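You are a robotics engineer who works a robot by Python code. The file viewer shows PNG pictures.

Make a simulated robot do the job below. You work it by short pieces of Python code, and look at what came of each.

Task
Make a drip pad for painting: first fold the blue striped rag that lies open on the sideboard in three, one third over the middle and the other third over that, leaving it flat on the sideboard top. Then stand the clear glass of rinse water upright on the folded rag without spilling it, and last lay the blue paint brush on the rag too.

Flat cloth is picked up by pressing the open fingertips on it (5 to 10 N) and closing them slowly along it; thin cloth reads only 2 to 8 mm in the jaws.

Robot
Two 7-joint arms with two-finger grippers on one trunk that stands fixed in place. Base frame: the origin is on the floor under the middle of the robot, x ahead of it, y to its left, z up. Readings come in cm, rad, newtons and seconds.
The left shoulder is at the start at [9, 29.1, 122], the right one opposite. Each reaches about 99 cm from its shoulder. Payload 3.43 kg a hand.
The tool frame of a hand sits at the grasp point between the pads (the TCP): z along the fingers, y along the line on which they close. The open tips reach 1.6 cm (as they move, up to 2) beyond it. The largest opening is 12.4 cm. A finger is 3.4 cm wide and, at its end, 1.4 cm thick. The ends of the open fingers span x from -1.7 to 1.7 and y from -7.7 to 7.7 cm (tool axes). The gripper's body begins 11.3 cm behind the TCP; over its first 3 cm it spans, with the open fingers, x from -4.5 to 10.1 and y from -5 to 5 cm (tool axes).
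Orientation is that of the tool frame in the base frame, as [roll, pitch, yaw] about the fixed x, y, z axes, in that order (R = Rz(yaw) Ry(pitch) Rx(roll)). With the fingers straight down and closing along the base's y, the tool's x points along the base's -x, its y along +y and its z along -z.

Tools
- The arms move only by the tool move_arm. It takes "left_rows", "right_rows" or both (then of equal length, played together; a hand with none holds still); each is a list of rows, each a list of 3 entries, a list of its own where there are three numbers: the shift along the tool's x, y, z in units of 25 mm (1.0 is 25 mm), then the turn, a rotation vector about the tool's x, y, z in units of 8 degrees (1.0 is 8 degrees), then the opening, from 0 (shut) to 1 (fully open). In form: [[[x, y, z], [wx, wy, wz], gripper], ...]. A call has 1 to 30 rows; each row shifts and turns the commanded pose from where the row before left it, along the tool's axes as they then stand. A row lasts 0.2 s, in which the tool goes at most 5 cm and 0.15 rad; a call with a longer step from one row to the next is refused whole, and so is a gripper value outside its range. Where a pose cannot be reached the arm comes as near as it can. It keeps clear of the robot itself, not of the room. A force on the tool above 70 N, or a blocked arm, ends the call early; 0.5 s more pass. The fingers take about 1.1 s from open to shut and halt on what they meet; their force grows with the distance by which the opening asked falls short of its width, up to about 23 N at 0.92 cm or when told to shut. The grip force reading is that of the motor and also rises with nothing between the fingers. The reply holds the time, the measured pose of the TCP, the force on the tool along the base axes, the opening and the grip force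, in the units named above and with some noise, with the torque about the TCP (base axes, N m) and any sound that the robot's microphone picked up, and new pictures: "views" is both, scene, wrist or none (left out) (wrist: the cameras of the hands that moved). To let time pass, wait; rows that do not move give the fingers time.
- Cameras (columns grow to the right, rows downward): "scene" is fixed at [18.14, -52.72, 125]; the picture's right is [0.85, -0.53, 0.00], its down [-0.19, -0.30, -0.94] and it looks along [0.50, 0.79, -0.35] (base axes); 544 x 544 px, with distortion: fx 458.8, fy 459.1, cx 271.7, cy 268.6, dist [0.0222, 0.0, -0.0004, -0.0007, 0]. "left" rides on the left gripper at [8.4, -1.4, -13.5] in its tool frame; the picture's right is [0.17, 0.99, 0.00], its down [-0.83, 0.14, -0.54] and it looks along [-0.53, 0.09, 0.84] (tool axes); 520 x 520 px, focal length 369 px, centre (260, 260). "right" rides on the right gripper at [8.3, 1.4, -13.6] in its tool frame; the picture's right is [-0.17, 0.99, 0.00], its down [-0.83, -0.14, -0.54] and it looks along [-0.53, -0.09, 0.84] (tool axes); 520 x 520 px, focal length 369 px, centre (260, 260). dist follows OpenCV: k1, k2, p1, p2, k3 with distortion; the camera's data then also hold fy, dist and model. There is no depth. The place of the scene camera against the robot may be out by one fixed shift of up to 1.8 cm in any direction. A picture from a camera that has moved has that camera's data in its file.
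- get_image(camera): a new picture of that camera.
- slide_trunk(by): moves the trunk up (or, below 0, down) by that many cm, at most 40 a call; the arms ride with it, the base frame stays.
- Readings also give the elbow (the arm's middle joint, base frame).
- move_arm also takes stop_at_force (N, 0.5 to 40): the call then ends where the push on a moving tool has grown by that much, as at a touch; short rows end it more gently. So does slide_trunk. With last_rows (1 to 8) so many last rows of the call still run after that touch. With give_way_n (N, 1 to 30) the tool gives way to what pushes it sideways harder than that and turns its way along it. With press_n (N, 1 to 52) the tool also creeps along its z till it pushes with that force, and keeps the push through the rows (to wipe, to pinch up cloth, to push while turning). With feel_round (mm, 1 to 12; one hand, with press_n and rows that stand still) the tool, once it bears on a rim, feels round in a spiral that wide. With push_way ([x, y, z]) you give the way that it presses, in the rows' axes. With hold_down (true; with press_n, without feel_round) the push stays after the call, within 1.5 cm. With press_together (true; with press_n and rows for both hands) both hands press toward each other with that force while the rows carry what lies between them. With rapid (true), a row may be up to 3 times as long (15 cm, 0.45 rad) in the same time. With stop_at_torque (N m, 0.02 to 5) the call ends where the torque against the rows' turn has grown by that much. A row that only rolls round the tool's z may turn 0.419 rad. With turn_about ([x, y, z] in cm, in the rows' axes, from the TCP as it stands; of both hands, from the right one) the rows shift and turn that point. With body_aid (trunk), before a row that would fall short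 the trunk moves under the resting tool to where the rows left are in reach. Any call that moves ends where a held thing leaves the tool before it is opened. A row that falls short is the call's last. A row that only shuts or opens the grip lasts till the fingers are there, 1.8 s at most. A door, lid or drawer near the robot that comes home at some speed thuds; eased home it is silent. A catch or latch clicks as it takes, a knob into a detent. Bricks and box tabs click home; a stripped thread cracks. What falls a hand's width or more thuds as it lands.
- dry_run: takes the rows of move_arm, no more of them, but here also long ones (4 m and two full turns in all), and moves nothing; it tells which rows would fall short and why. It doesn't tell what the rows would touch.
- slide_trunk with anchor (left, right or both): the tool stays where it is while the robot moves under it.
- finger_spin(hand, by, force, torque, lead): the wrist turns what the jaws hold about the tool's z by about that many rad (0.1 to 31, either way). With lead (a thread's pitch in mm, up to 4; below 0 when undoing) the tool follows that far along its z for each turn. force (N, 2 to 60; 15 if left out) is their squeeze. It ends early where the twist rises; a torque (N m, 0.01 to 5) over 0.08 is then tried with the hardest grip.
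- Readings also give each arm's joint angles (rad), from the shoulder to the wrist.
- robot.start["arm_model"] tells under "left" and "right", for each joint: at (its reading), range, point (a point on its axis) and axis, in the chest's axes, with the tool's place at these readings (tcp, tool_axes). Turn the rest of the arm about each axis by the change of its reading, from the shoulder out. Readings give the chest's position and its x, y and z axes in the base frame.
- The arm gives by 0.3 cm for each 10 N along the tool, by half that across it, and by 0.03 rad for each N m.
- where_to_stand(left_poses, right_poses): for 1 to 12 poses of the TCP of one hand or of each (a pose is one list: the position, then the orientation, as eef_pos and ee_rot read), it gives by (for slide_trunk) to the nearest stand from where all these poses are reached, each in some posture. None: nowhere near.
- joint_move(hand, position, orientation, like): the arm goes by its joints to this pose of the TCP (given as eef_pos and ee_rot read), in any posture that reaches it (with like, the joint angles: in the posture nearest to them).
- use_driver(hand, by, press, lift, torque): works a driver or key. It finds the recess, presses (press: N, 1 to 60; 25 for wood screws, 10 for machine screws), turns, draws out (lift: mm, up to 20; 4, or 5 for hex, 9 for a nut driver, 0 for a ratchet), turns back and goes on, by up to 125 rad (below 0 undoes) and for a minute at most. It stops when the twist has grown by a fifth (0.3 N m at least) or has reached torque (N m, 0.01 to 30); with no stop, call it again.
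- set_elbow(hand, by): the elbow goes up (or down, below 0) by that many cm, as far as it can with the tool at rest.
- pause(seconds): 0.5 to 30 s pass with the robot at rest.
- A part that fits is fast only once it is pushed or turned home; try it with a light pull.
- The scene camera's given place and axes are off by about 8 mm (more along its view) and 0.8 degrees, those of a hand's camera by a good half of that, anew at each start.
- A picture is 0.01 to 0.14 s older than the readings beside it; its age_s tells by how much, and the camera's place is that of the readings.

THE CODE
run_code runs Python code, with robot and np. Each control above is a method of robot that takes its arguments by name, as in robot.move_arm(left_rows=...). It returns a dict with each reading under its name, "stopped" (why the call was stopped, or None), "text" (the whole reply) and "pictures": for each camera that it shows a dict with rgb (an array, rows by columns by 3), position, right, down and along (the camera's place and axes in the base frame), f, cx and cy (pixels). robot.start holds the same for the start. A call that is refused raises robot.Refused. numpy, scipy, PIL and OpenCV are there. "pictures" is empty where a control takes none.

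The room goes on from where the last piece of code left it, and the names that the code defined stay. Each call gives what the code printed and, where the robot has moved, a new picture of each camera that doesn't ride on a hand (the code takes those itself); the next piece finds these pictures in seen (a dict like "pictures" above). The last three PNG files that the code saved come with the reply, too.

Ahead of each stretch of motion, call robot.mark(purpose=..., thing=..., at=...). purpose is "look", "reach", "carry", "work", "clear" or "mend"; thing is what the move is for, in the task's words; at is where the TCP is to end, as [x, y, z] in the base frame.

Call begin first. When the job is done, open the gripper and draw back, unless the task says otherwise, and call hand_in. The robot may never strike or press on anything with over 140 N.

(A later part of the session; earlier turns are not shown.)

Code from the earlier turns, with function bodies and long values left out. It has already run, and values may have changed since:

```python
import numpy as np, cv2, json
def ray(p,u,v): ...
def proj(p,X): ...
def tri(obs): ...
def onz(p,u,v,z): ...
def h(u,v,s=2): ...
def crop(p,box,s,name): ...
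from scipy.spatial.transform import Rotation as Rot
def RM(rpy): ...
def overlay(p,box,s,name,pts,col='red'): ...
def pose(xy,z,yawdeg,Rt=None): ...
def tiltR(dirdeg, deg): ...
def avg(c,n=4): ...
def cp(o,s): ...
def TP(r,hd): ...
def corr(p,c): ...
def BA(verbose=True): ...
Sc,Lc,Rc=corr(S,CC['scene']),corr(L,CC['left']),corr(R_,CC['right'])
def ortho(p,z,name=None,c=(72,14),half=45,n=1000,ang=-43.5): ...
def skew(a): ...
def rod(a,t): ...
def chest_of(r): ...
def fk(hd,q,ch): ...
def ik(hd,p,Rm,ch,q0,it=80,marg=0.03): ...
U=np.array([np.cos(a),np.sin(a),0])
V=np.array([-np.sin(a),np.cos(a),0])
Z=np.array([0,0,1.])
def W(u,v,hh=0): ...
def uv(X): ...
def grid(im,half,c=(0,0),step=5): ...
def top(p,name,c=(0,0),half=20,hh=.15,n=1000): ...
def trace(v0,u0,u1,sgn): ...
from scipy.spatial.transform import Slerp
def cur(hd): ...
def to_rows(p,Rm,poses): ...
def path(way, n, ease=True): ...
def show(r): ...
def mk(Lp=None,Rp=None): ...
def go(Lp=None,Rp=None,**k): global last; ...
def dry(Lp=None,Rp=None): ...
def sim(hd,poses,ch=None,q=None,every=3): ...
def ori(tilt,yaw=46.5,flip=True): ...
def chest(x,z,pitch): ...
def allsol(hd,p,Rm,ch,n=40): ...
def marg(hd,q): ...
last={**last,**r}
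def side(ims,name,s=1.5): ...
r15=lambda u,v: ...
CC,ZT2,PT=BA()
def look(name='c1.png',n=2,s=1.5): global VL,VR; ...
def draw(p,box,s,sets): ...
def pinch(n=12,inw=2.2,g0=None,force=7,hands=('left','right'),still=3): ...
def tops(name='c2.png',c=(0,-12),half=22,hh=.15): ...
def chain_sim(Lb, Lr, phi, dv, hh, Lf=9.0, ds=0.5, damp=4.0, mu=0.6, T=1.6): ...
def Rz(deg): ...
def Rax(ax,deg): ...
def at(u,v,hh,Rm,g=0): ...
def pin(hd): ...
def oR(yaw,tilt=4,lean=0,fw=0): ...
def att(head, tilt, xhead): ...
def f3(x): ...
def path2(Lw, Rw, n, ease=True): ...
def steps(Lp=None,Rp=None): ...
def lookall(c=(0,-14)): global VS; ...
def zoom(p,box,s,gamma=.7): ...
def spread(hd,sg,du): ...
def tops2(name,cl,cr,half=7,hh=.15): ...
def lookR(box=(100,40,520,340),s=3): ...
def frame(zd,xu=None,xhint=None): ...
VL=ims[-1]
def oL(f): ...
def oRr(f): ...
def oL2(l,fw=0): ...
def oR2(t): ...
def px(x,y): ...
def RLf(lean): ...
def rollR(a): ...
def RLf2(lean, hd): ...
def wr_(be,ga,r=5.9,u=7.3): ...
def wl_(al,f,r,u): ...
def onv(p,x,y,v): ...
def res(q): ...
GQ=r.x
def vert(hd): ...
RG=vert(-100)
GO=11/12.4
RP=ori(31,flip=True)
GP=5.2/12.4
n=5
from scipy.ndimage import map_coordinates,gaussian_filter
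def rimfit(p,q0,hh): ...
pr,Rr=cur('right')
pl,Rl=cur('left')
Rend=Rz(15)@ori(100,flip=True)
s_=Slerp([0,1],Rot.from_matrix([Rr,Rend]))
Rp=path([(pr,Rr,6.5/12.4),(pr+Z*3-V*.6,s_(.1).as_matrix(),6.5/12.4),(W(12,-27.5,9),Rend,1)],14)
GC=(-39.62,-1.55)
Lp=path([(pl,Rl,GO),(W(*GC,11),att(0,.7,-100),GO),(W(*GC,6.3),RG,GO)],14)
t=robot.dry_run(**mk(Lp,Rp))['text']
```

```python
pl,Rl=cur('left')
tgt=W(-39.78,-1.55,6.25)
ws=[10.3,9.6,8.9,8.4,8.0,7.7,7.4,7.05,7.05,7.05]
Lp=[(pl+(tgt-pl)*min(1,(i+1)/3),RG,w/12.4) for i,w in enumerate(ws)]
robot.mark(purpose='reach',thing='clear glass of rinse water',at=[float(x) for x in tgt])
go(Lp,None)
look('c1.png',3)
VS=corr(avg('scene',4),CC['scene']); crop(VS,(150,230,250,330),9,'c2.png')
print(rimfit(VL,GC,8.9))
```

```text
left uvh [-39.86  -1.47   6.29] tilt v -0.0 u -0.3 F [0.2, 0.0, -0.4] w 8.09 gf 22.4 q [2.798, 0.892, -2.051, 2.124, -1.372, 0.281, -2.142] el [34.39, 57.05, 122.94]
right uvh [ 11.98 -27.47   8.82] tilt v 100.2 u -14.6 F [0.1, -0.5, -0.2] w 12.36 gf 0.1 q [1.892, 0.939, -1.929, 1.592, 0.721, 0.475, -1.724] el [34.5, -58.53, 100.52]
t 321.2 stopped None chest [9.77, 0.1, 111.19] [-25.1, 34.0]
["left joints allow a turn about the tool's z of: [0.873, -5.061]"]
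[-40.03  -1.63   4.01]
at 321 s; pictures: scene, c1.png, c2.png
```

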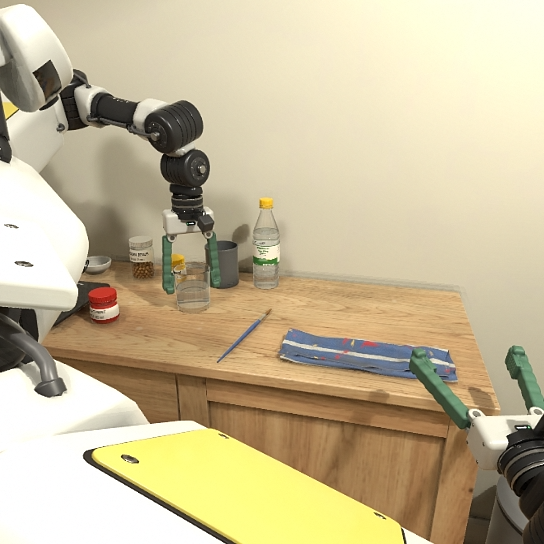

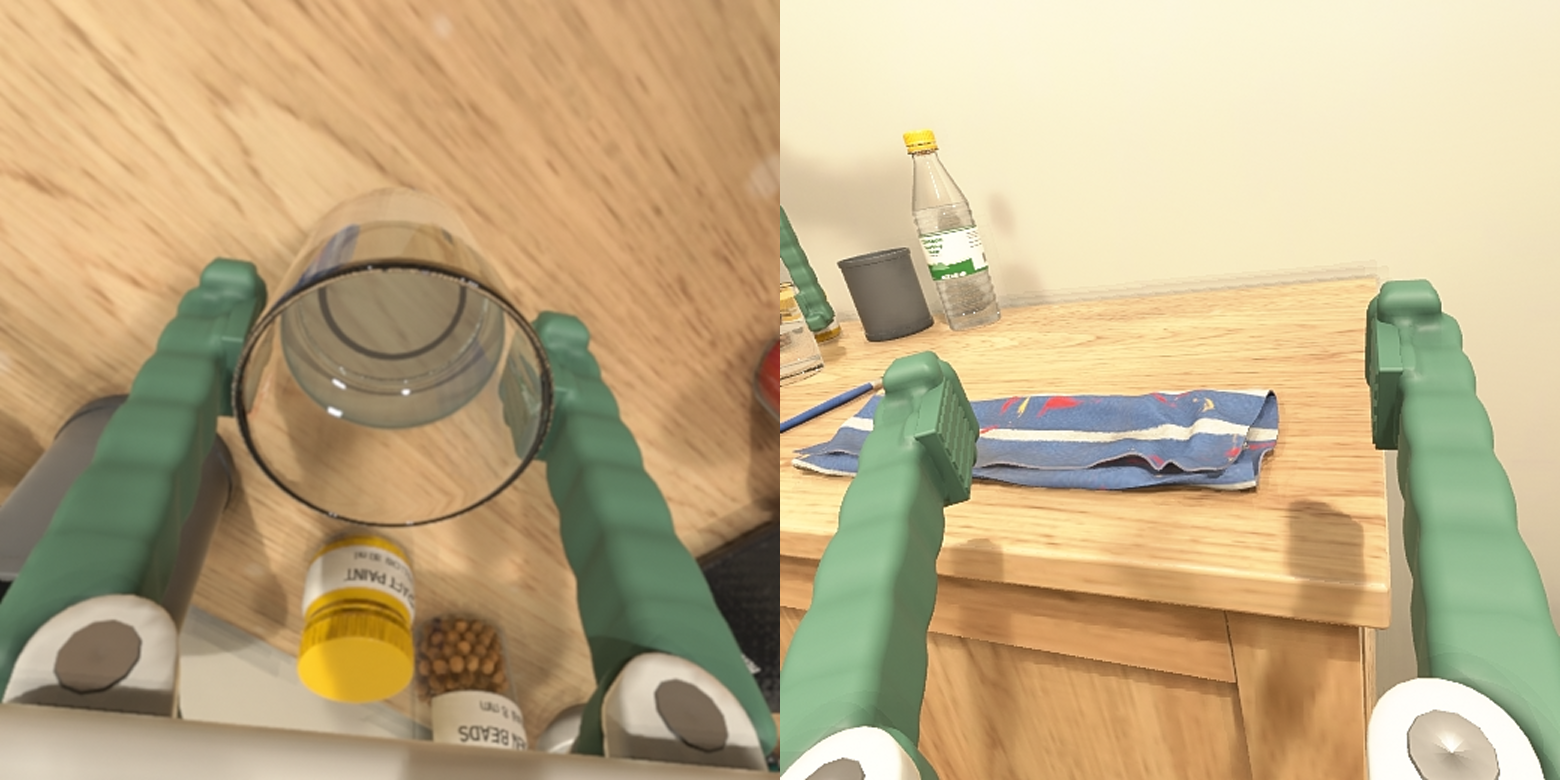

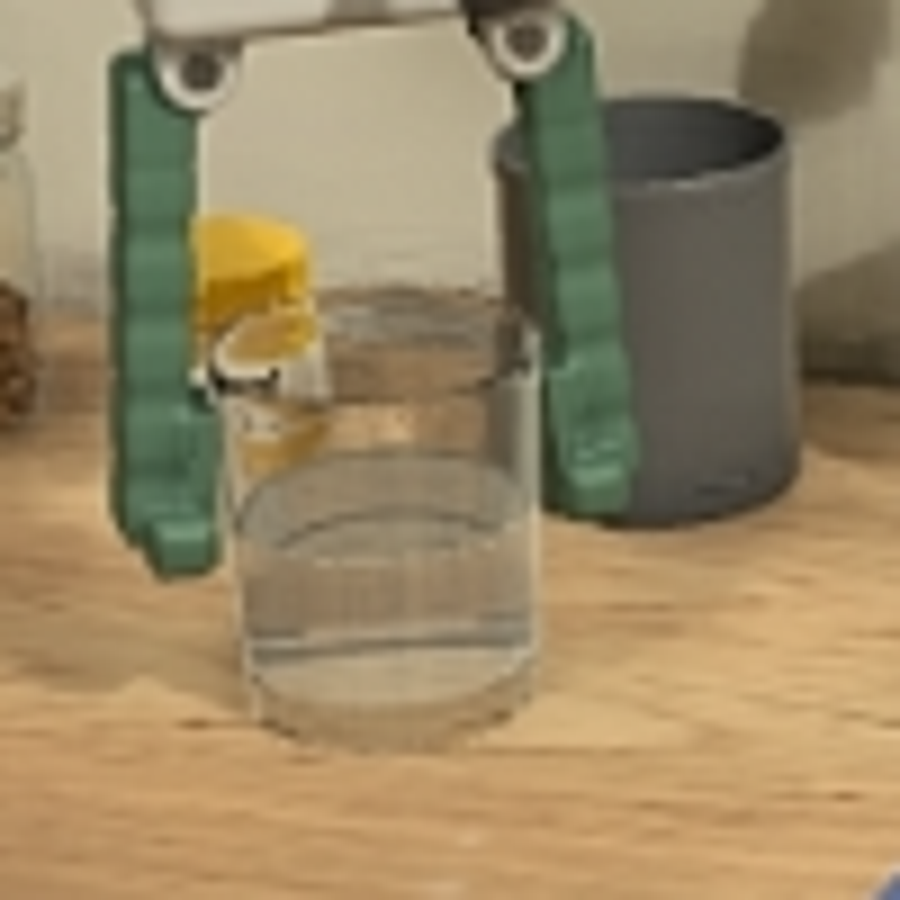

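```python
pl,Rl=cur('left'); gg=7.05/12.4; a=uv(pl)
GT=(-12.15,-15.05); RG2=vert(-128)
Lw=[(pl,RG,gg),(W(a[0]+.4,a[1]-.2,9.0),RG,gg),(W(-34,-4.3,10.8),vert(-106),gg),(W(-17,-12.7,10.8),vert(-124),gg),(W(*GT,9.3),RG2,gg)]
Lp=path(Lw,26)
t=robot.dry_run(**mk(Lp,None))['text']; print(t,steps(Lp,None))
if t.startswith('every'):
    robot.mark(purpose='carry',thing='clear glass of rinse water',at=[float(x) for x in W(*GT,6.8)])
    go(Lp,None)
    look('c1.png',3)
    VS=corr(avg('scene',4),CC['scene']); crop(VS,(250,280,370,390),9,'c2.png')
    tops2('c3.png',GT,GT,half=9,hh=.7)
    a=uv(cur('left')[0]); print(rimfit(VL,a[:2],a[2]+2.6))
```

```text
every row is in reach [(1.64, 0.027)]
left uvh [-12.15 -14.95   9.42] tilt v -0.0 u 0.4 F [0.3, -0.6, -4.1] w 8.09 gf 22.2 q [2.697, 0.105, -1.955, 1.494, -1.269, 0.482, -2.429] el [46.33, 30.36, 126.21]
right uvh [ 12.   -27.45   8.8 ] tilt v 100.2 u -14.6 F [0.9, 0.5, -0.2] w 12.36 gf 0.0 q [1.883, 0.934, -1.929, 1.583, 0.724, 0.476, -1.724] el [34.47, -58.31, 100.37]
t 326.8 stopped None chest [9.68, -0.03, 111.44] [-25.1, 34.0]
["left joints allow a turn about the tool's z of: [0.698, -5.411]"]
[-12.3  -15.14   3.96]
at 327 s; pictures: scene, c1.png, c2.png, c3.png
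```

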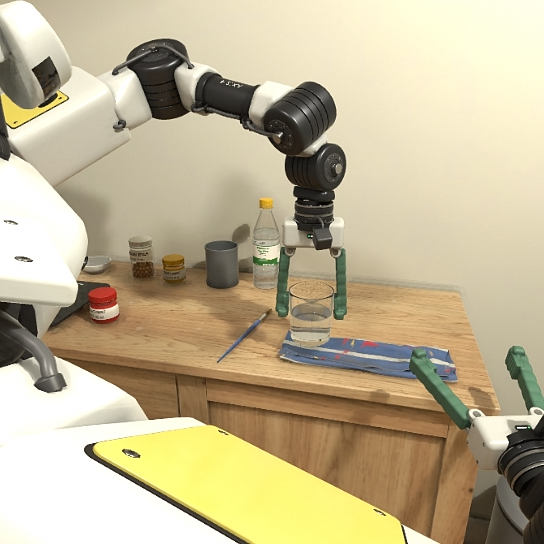

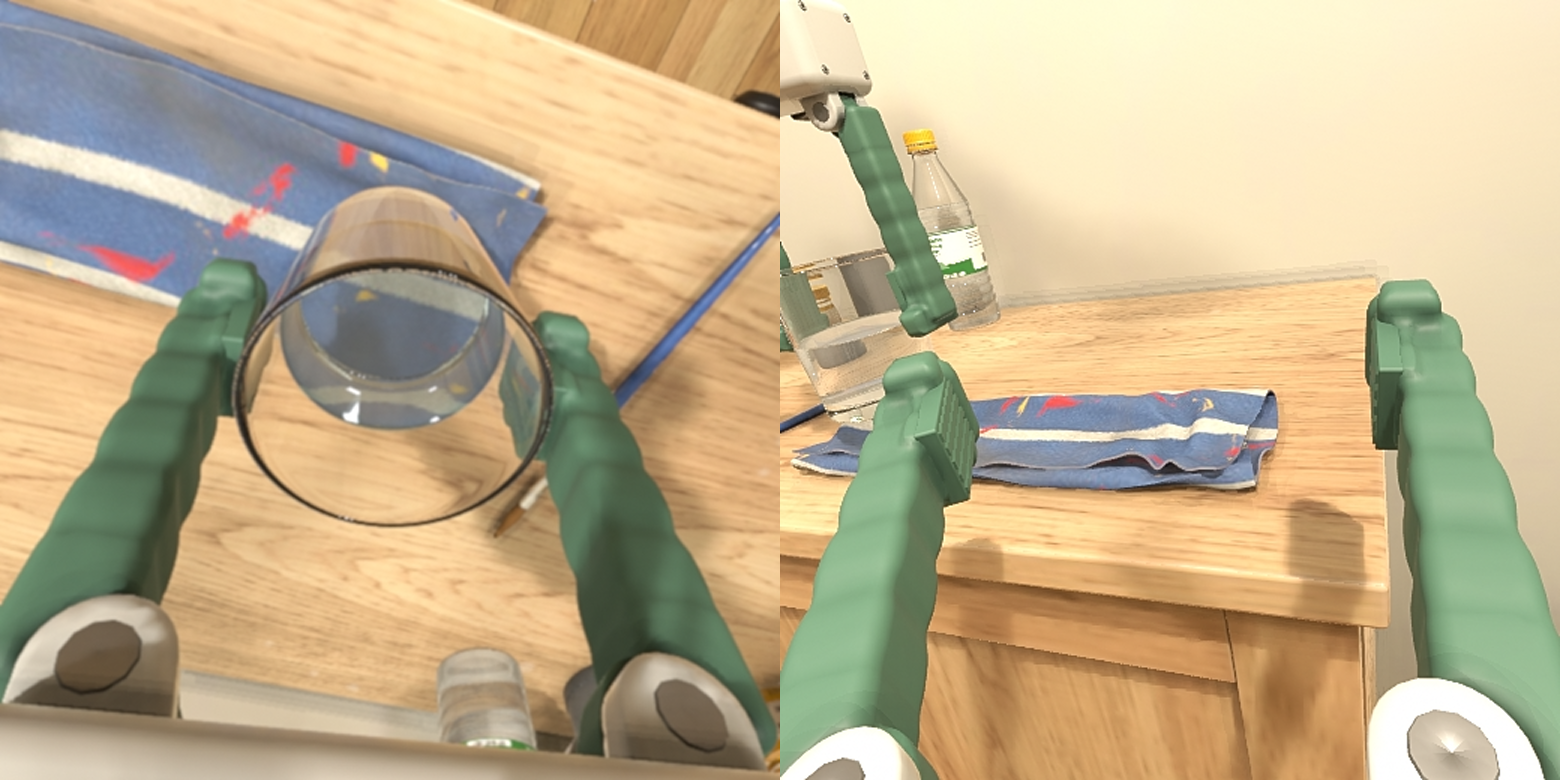

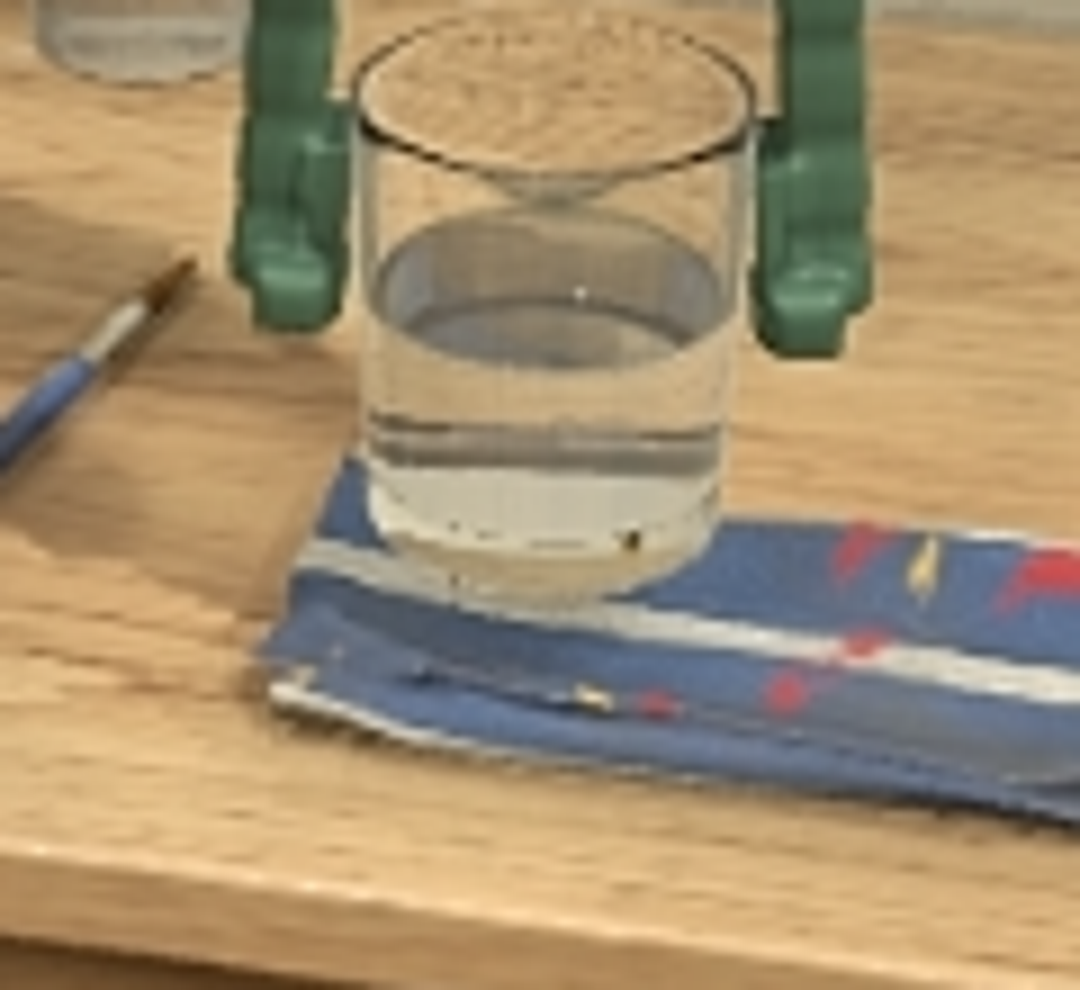

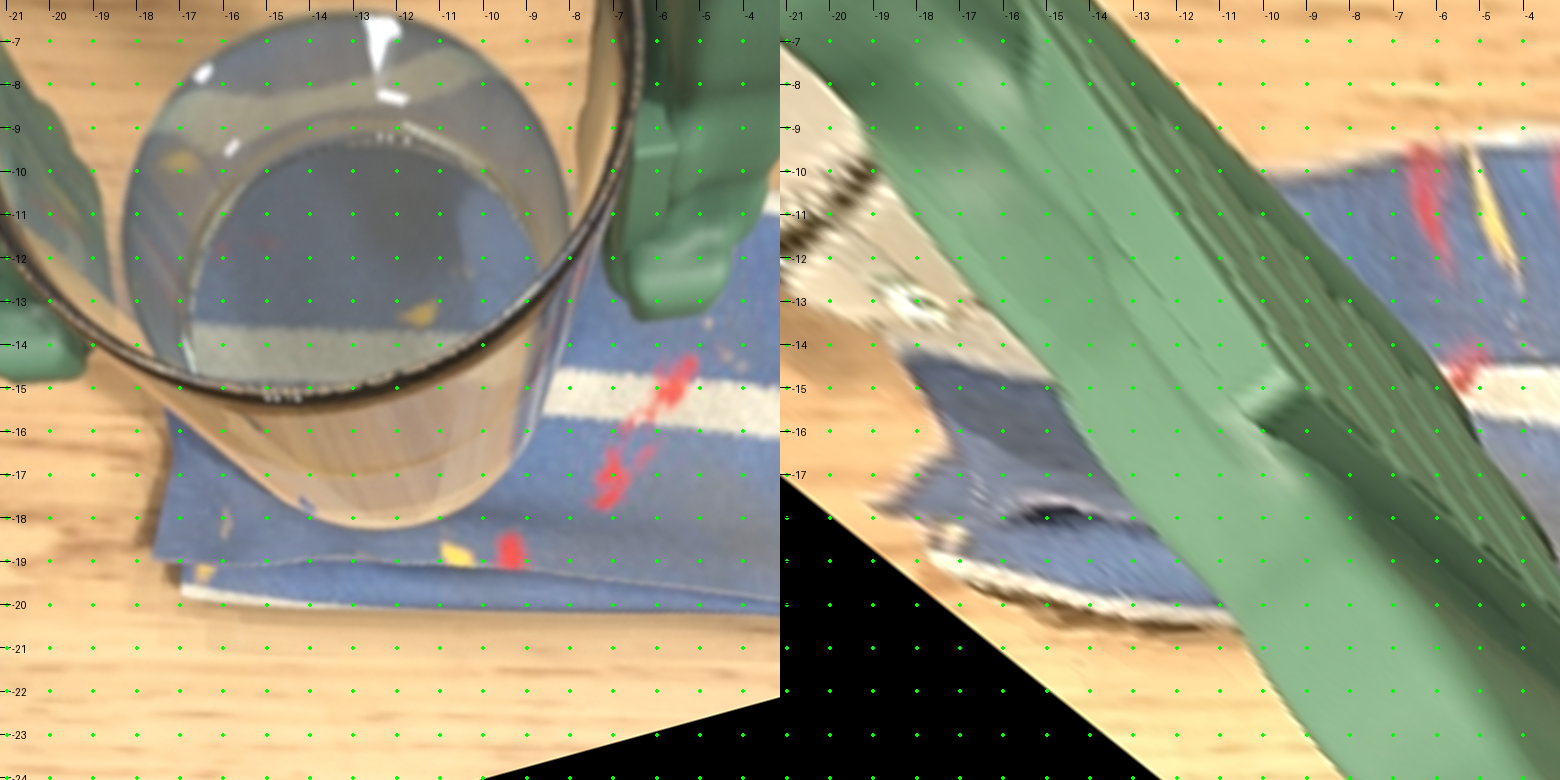

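```python
pl,Rl=cur('left'); GT=(-12.1,-14.75)
Lp=[(W(*GT,hh),RG2,gg) for hh in(9.0,8.5,8.05,7.7,7.45,7.25,7.1,6.98,6.87,6.77,6.67,6.57,6.47,6.37)]
robot.mark(purpose='carry',thing='clear glass of rinse water',at=[float(x) for x in W(*GT,6.8)])
go(Lp,None,stop_at_force=3.2)
r=robot.pause(seconds=0.6); last={**last,**r}; print(r['left_wrist_force'],r.get('left_mean force'),uv(cur('left')[0]))
look('c1.png',2)
VS=corr(avg('scene',4),CC['scene']); crop(VS,(250,280,370,390),9,'c2.png')
```

```text
left uvh [-12.25 -14.63   6.6 ] tilt v -0.2 u -0.0 F [-0.3, -0.8, -1.5] w 8.09 gf 22.0 q [2.649, 0.105, -1.972, 1.499, -1.246, 0.442, -2.421] el [47.05, 29.95, 124.58]
right uvh [ 11.98 -27.45   8.81] tilt v 100.2 u -14.8 F [0.5, -0.7, -0.8] w 12.36 gf 0.0 q [1.883, 0.934, -1.929, 1.583, 0.724, 0.478, -1.724] el [34.47, -58.31, 100.37]
t 330.3 stopped stopped in row 14 (left hand): the force on the tool changed by as much as was asked; the commanded pose now lies on the row's line, as far along as the tool got chest [9.66, -0.02, 111.45] [-25.2, 33.9]
["left joints allow a turn about the tool's z of: [0.698, -5.411]", "stopped in row 14 (left hand): the force on the tool changed by as much as was asked; the commanded pose now lies on the row's line, as far along as the tool got"]
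[-0.8, 0.4, -3.4] [-0.1, 0.28, -2.47] [-12.2  -14.63   6.6 ]
at 331 s; pictures: scene, c1.png, c2.png
```

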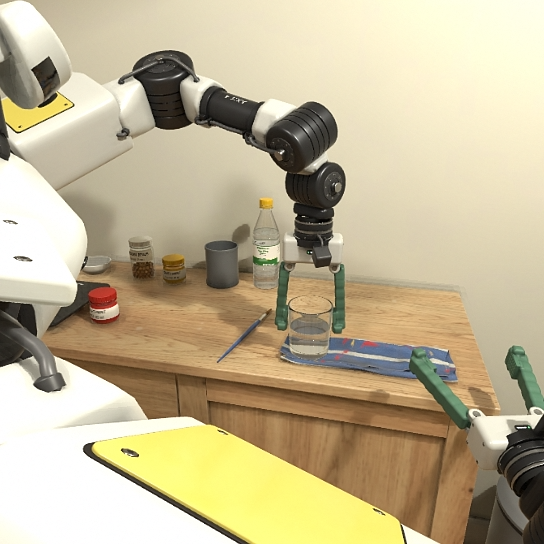

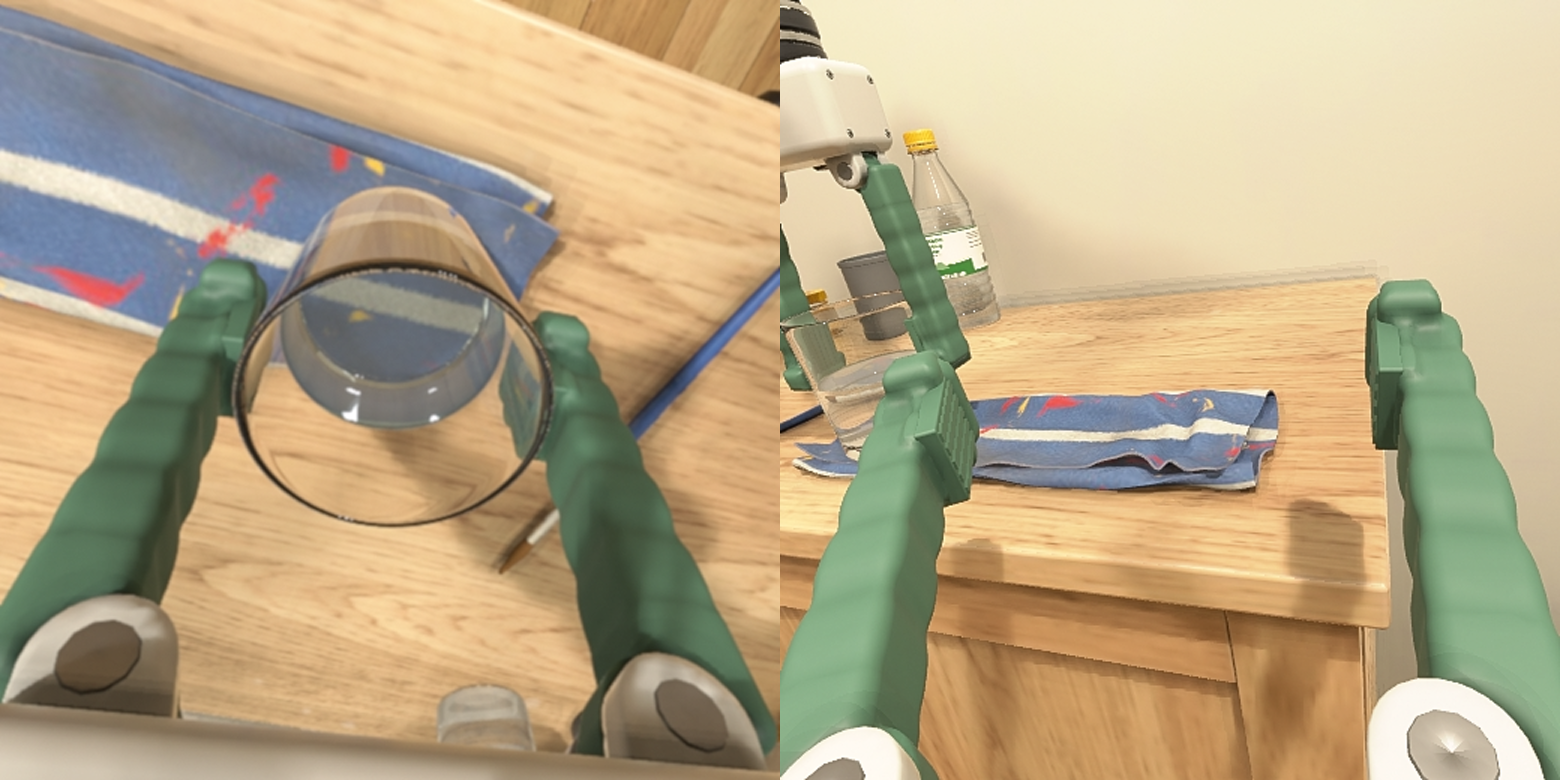

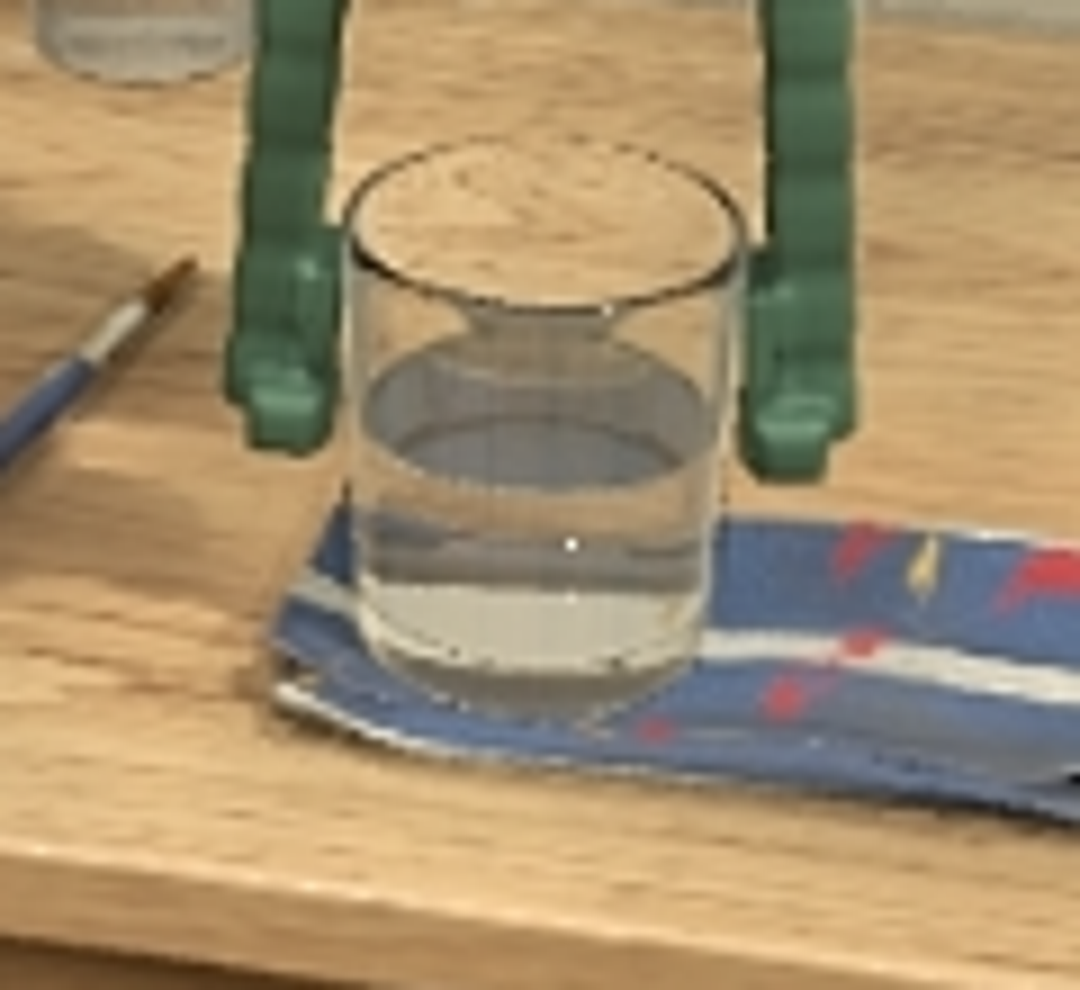

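```python
pl,Rl=cur('left')
p1=pl-Z*0.12
Lp=[(pl-Z*0.06,Rl,gg),(p1,Rl,gg),(p1,Rl,gg)]+[(p1,Rl,w/12.4) for w in(7.5,7.9,8.3,8.8,9.5,10.2,10.5)]
robot.mark(purpose='clear',thing='clear glass of rinse water',at=[float(x) for x in p1])
go(Lp,None)
look('c1.png',2)
VS=corr(avg('scene',4),CC['scene']); crop(VS,(250,280,370,390),9,'c2.png')
print(rimfit(VL,(-12.3,-14.8),9.2))
top(VL,'c3.png',c=(-22,-11),half=13,hh=.4)
```

```text
left uvh [-12.16 -14.74   6.43] tilt v -0.2 u -0.2 F [-0.9, 0.3, 0.2] w 10.42 gf 0.0 q [2.646, 0.101, -1.974, 1.492, -1.246, 0.443, -2.424] el [46.96, 29.97, 124.37]
right uvh [ 11.97 -27.46   8.82] tilt v 100.2 u -14.7 F [1.2, -0.5, -0.2] w 12.36 gf 0.1 q [1.883, 0.934, -1.929, 1.583, 0.724, 0.478, -1.724] el [34.47, -58.31, 100.37]
t 333.4 stopped None chest [9.65, -0.02, 111.45] [-25.2, 33.9]
["left joints allow a turn about the tool's z of: [0.698, -5.411]"]
[-12.34 -15.12   3.93]
at 333 s; pictures: scene, c1.png, c2.png, c3.png
```

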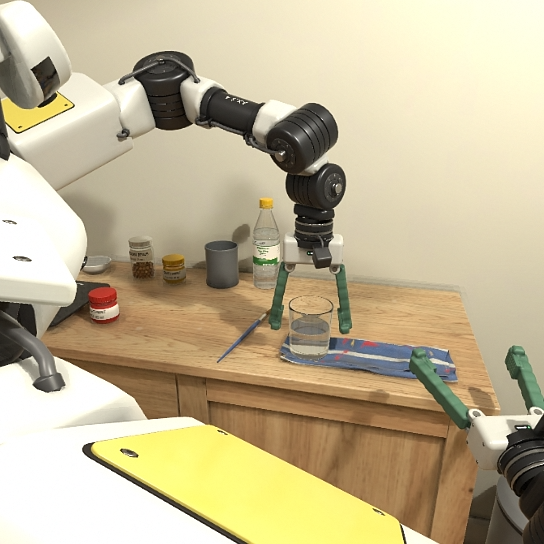

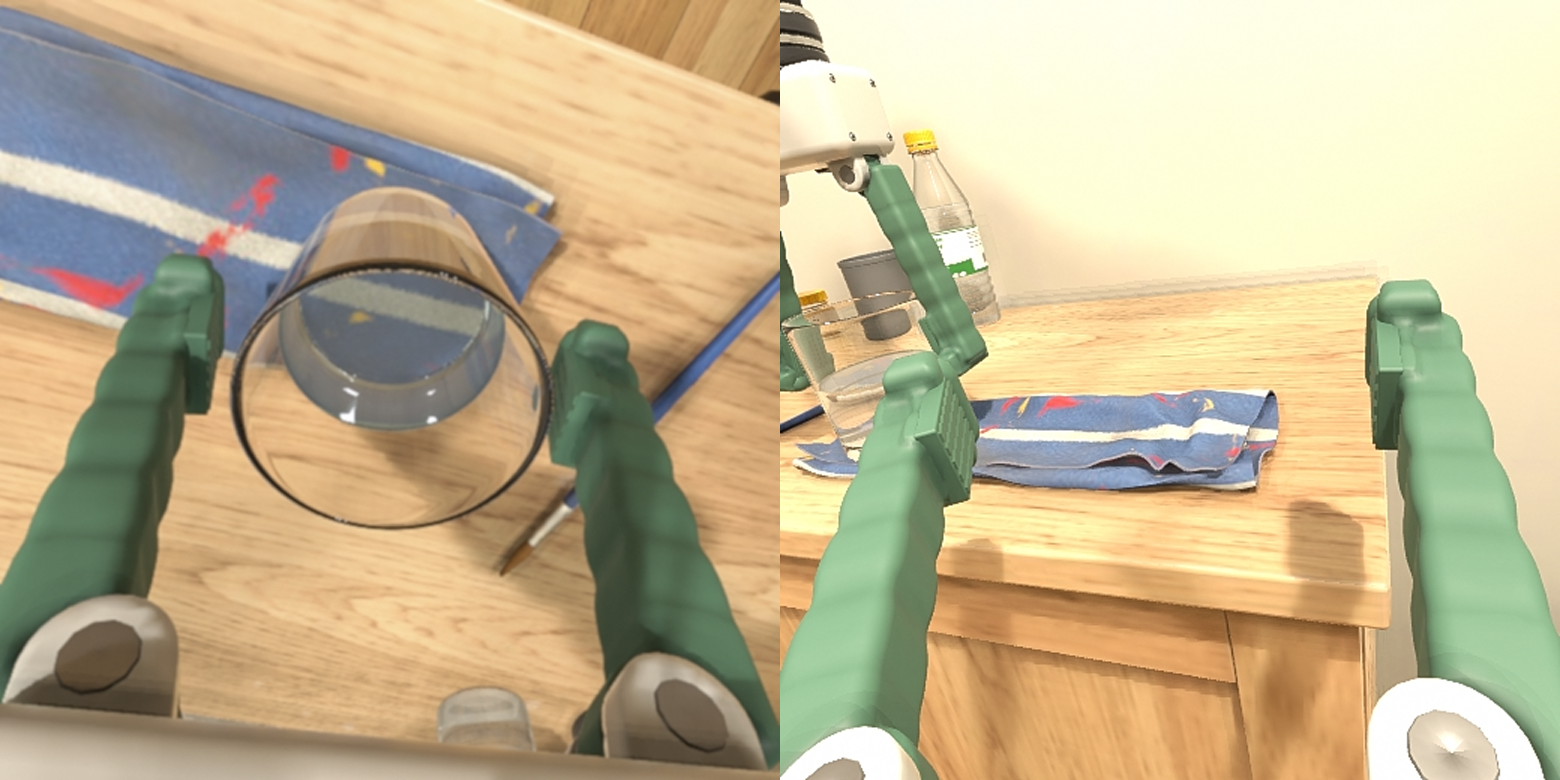

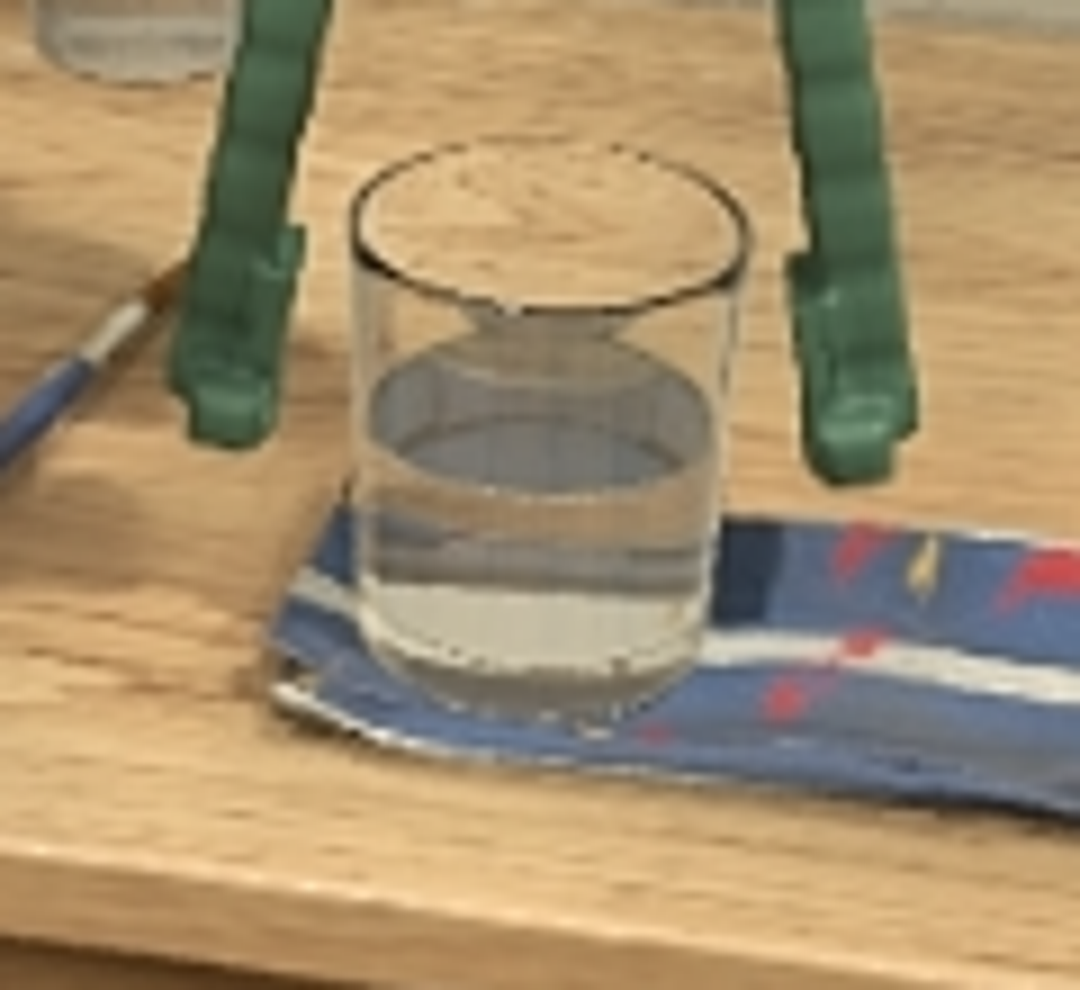

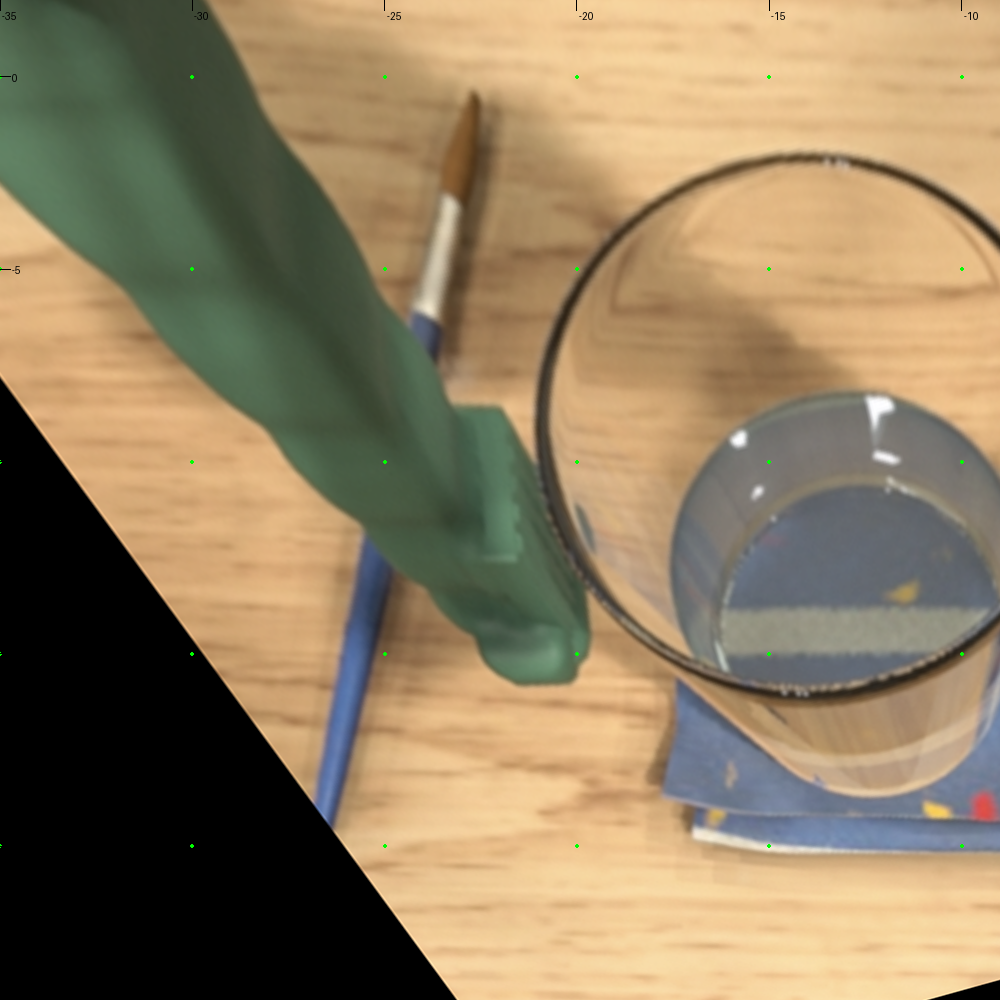

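```python
pl,Rl=cur('left')
BT,BH=np.array([-22.55,-0.4]),np.array([-27.3,-22.5]); bd=(BT-BH)/np.linalg.norm(BT-BH); BG=BT-bd*10.3
hd0=np.degrees(np.arctan2(-bd[1],-bd[0]))-43.5; print(BG,hd0)
TT=np.array([-9.0,-18.0]); td=np.array([22,5.4]); td=td/np.linalg.norm(td); TG=TT+td*10.3; hd1=np.degrees(np.arctan2(td[1],td[0]))-43.5; print(TG,hd1,TT+td*22.7)
for ln in(0,5,8,12):
    A=att(hd0,ln,hd0);B=att(hd1,ln,hd1); s_=Slerp([0,1],Rot.from_matrix([A,B]))
    P=[(W(-12.2,-14.8,13),Rl,.8),at(*BG,10,A,.2),at(*BG,.5,A,.2),at(*BG,10,A,0),at(-18,-9,12,s_(.3).as_matrix()),at(-9,-11,12,s_(.6).as_matrix()),at(TG[0]+1.5,TG[1],12,B),at(*TG,6,B),at(*TG,1.2,B)]
    print(ln); dry(P,None)
sim('left',P,every=1)
```

```text
[-24.71 -10.47] -145.63016308487244
[  1.   -15.54] -29.709133102639015 [ 13.05 -12.59]
0
left hand would fall short: row 7, 8, 9 (row 7: the arm would meet the robot's body; short by 10.1 cm and 0.663 rad; the last pose is in reach with the trunk moved by 15.0 cm; with body_aid the robot looks for a place from which the rows are in reach)
5
left hand would fall short: row 7, 8, 9 (row 7: the arm would meet the robot's body; short by 6.3 cm and 0.401 rad; the last pose is in reach with the trunk moved by 5.0 cm; with body_aid the robot looks for a place from which the rows are in reach)
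8
left hand would fall short: row 7, 8 (row 7: the arm would meet the robot's body; short by 4.3 cm and 0.279 rad; another posture of the arm reaches the last pose; with body_aid the robot looks for a place from which the rows are in reach)
12
every row is in reach
left 0 [ 2.75  0.09 -1.95  1.45 -1.32  0.56 -2.47] err 0.01 0.000 elbow [ 45.29  29.72 128.4 ]
left 1 [ 2.76  0.47 -1.98  1.75 -1.27  0.63 -2.85] err 0.01 0.000 elbow [ 42.64  43.95 127.05]
left 2 [ 2.6   0.48 -2.03  1.77 -1.16  0.46 -2.82] err 0.01 0.000 elbow [ 44.91  44.13 121.64]
left 3 [ 2.76  0.47 -1.98  1.75 -1.27  0.63 -2.85] err 0.01 0.001 elbow [ 42.63  43.96 127.06]
left 4 [ 2.71  0.42 -1.89  1.58 -1.28  0.58 -2.31] err 0.00 0.000 elbow [ 43.98  41.98 126.1 ]
left 5 [ 2.64  0.25 -1.8   1.4  -1.29  0.44 -1.69] err 0.01 0.000 elbow [ 46.48  35.51 124.61]
left 6 [ 2.59 -0.16 -1.8   0.89 -1.38  0.35 -1.  ] err 0.00 0.000 elbow [ 46.53  19.75 122.78]
left 7 [ 2.5  -0.08 -1.78  1.07 -1.33  0.22 -0.91] err 0.00 0.000 elbow [ 48.17  22.85 119.57]
left 8 [ 2.42 -0.08 -1.81  1.09 -1.27  0.16 -0.89] err 0.00 0.000 elbow [ 48.81  23.08 116.74]
at 333 s; pictures: scene
```

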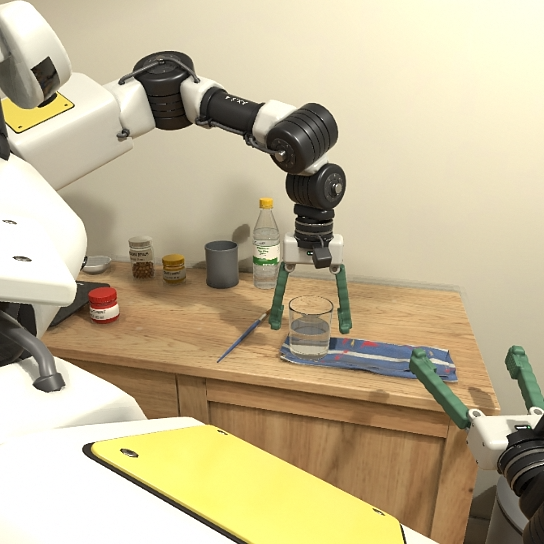

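```python
ln=13; RA=att(hd0,ln,hd0); RB=att(hd1,ln,hd1); s_=Slerp([0,1],Rot.from_matrix([Rl,RA])); a=uv(pl); g0=10.5/12.4; GB=2.4/12.4
Lw=[(pl,Rl,g0),(W(a[0],a[1],11.6),Rl,g0),(W(a[0]-1.6,a[1]+.5,13.6),s_(.1).as_matrix(),g0),(W(-21.5,-11.3,13.2),s_(.7).as_matrix(),4/12.4),at(*BG,8.5,RA,GB),at(*BG,3.8,RA,GB)]
Lp=path(Lw,20)
t=robot.dry_run(**mk(Lp,None))['text']; print(t,steps(Lp,None))
print([(tuple(np.round(uv(p),1).tolist()),round(g*12.4,1)) for p,R,g in Lp])
if t.startswith('every'):
    robot.mark(purpose='reach',thing='blue paint brush',at=[float(x) for x in at(*BG,.6,RA)[0]])
    go(Lp,None)
    look('c1.png',3)
    VS=corr(avg('scene',4),CC['scene']); crop(VS,(200,280,470,400),5,'c2.png')
    top(VL,'c3.png',c=(-24.7,-11),half=13,hh=.45)
    print(pin('left'))
```

```text
every row is in reach [(1.75, 0.044)]
[((-12.2, -14.7, 7.3), np.float64(10.5)), ((-12.2, -14.7, 8.3), np.float64(10.5)), ((-12.2, -14.7, 9.3), np.float64(10.5)), ((-12.2, -14.7, 10.5), np.float64(10.5)), ((-12.2, -14.7, 11.6), np.float64(10.5)), ((-12.8, -14.6, 12.9), np.float64(10.5)), ((-13.9, -14.2, 13.6), np.float64(10.3)), ((-15.2, -13.7, 13.6), np.float64(9.1)), ((-16.7, -13.2, 13.5), np.float64(7.9)), ((-18.3, -12.5, 13.5), np.float64(6.7)), ((-19.9, -11.9, 13.4), np.float64(5.4)), ((-21.3, -11.4, 13.2), np.float64(4.2)), ((-22.6, -10.9, 12.7), np.float64(3.5)), ((-23.9, -10.4, 11.7), np.float64(3.0)), ((-24.6, -10.1, 10.4), np.float64(2.6)), ((-24.6, -10.1, 9.4), np.float64(2.4)), ((-24.6, -10.1, 8.3), np.float64(2.4)), ((-24.6, -10.1, 7.2), np.float64(2.4)), ((-24.6, -10.1, 6.2), np.float64(2.4)), ((-24.6, -10.1, 5.4), np.float64(2.4))]
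left uvh [-24.66  -9.74   5.49] tilt v -12.6 u -3.1 F [0.5, -0.2, 1.2] w 2.41 gf 0.0 q [2.698, 0.459, -2.087, 1.758, -1.131, 0.572, -2.833] el [44.16, 43.65, 124.87]
right uvh [ 11.97 -27.48   8.81] tilt v 100.1 u -14.9 F [-0.6, 0.4, -0.6] w 12.36 gf 0.1 q [1.881, 0.934, -1.927, 1.581, 0.724, 0.478, -1.724] el [34.7, -58.14, 100.67]
t 338.0 stopped None chest [9.67, -0.0, 111.63] [-25.2, 33.9]
["left joints allow a turn about the tool's z of: [0.175, -5.934]"]
[-24.74 -10.09   3.93]
at 338 s; pictures: scene, c1.png, c2.png, c3.png
```

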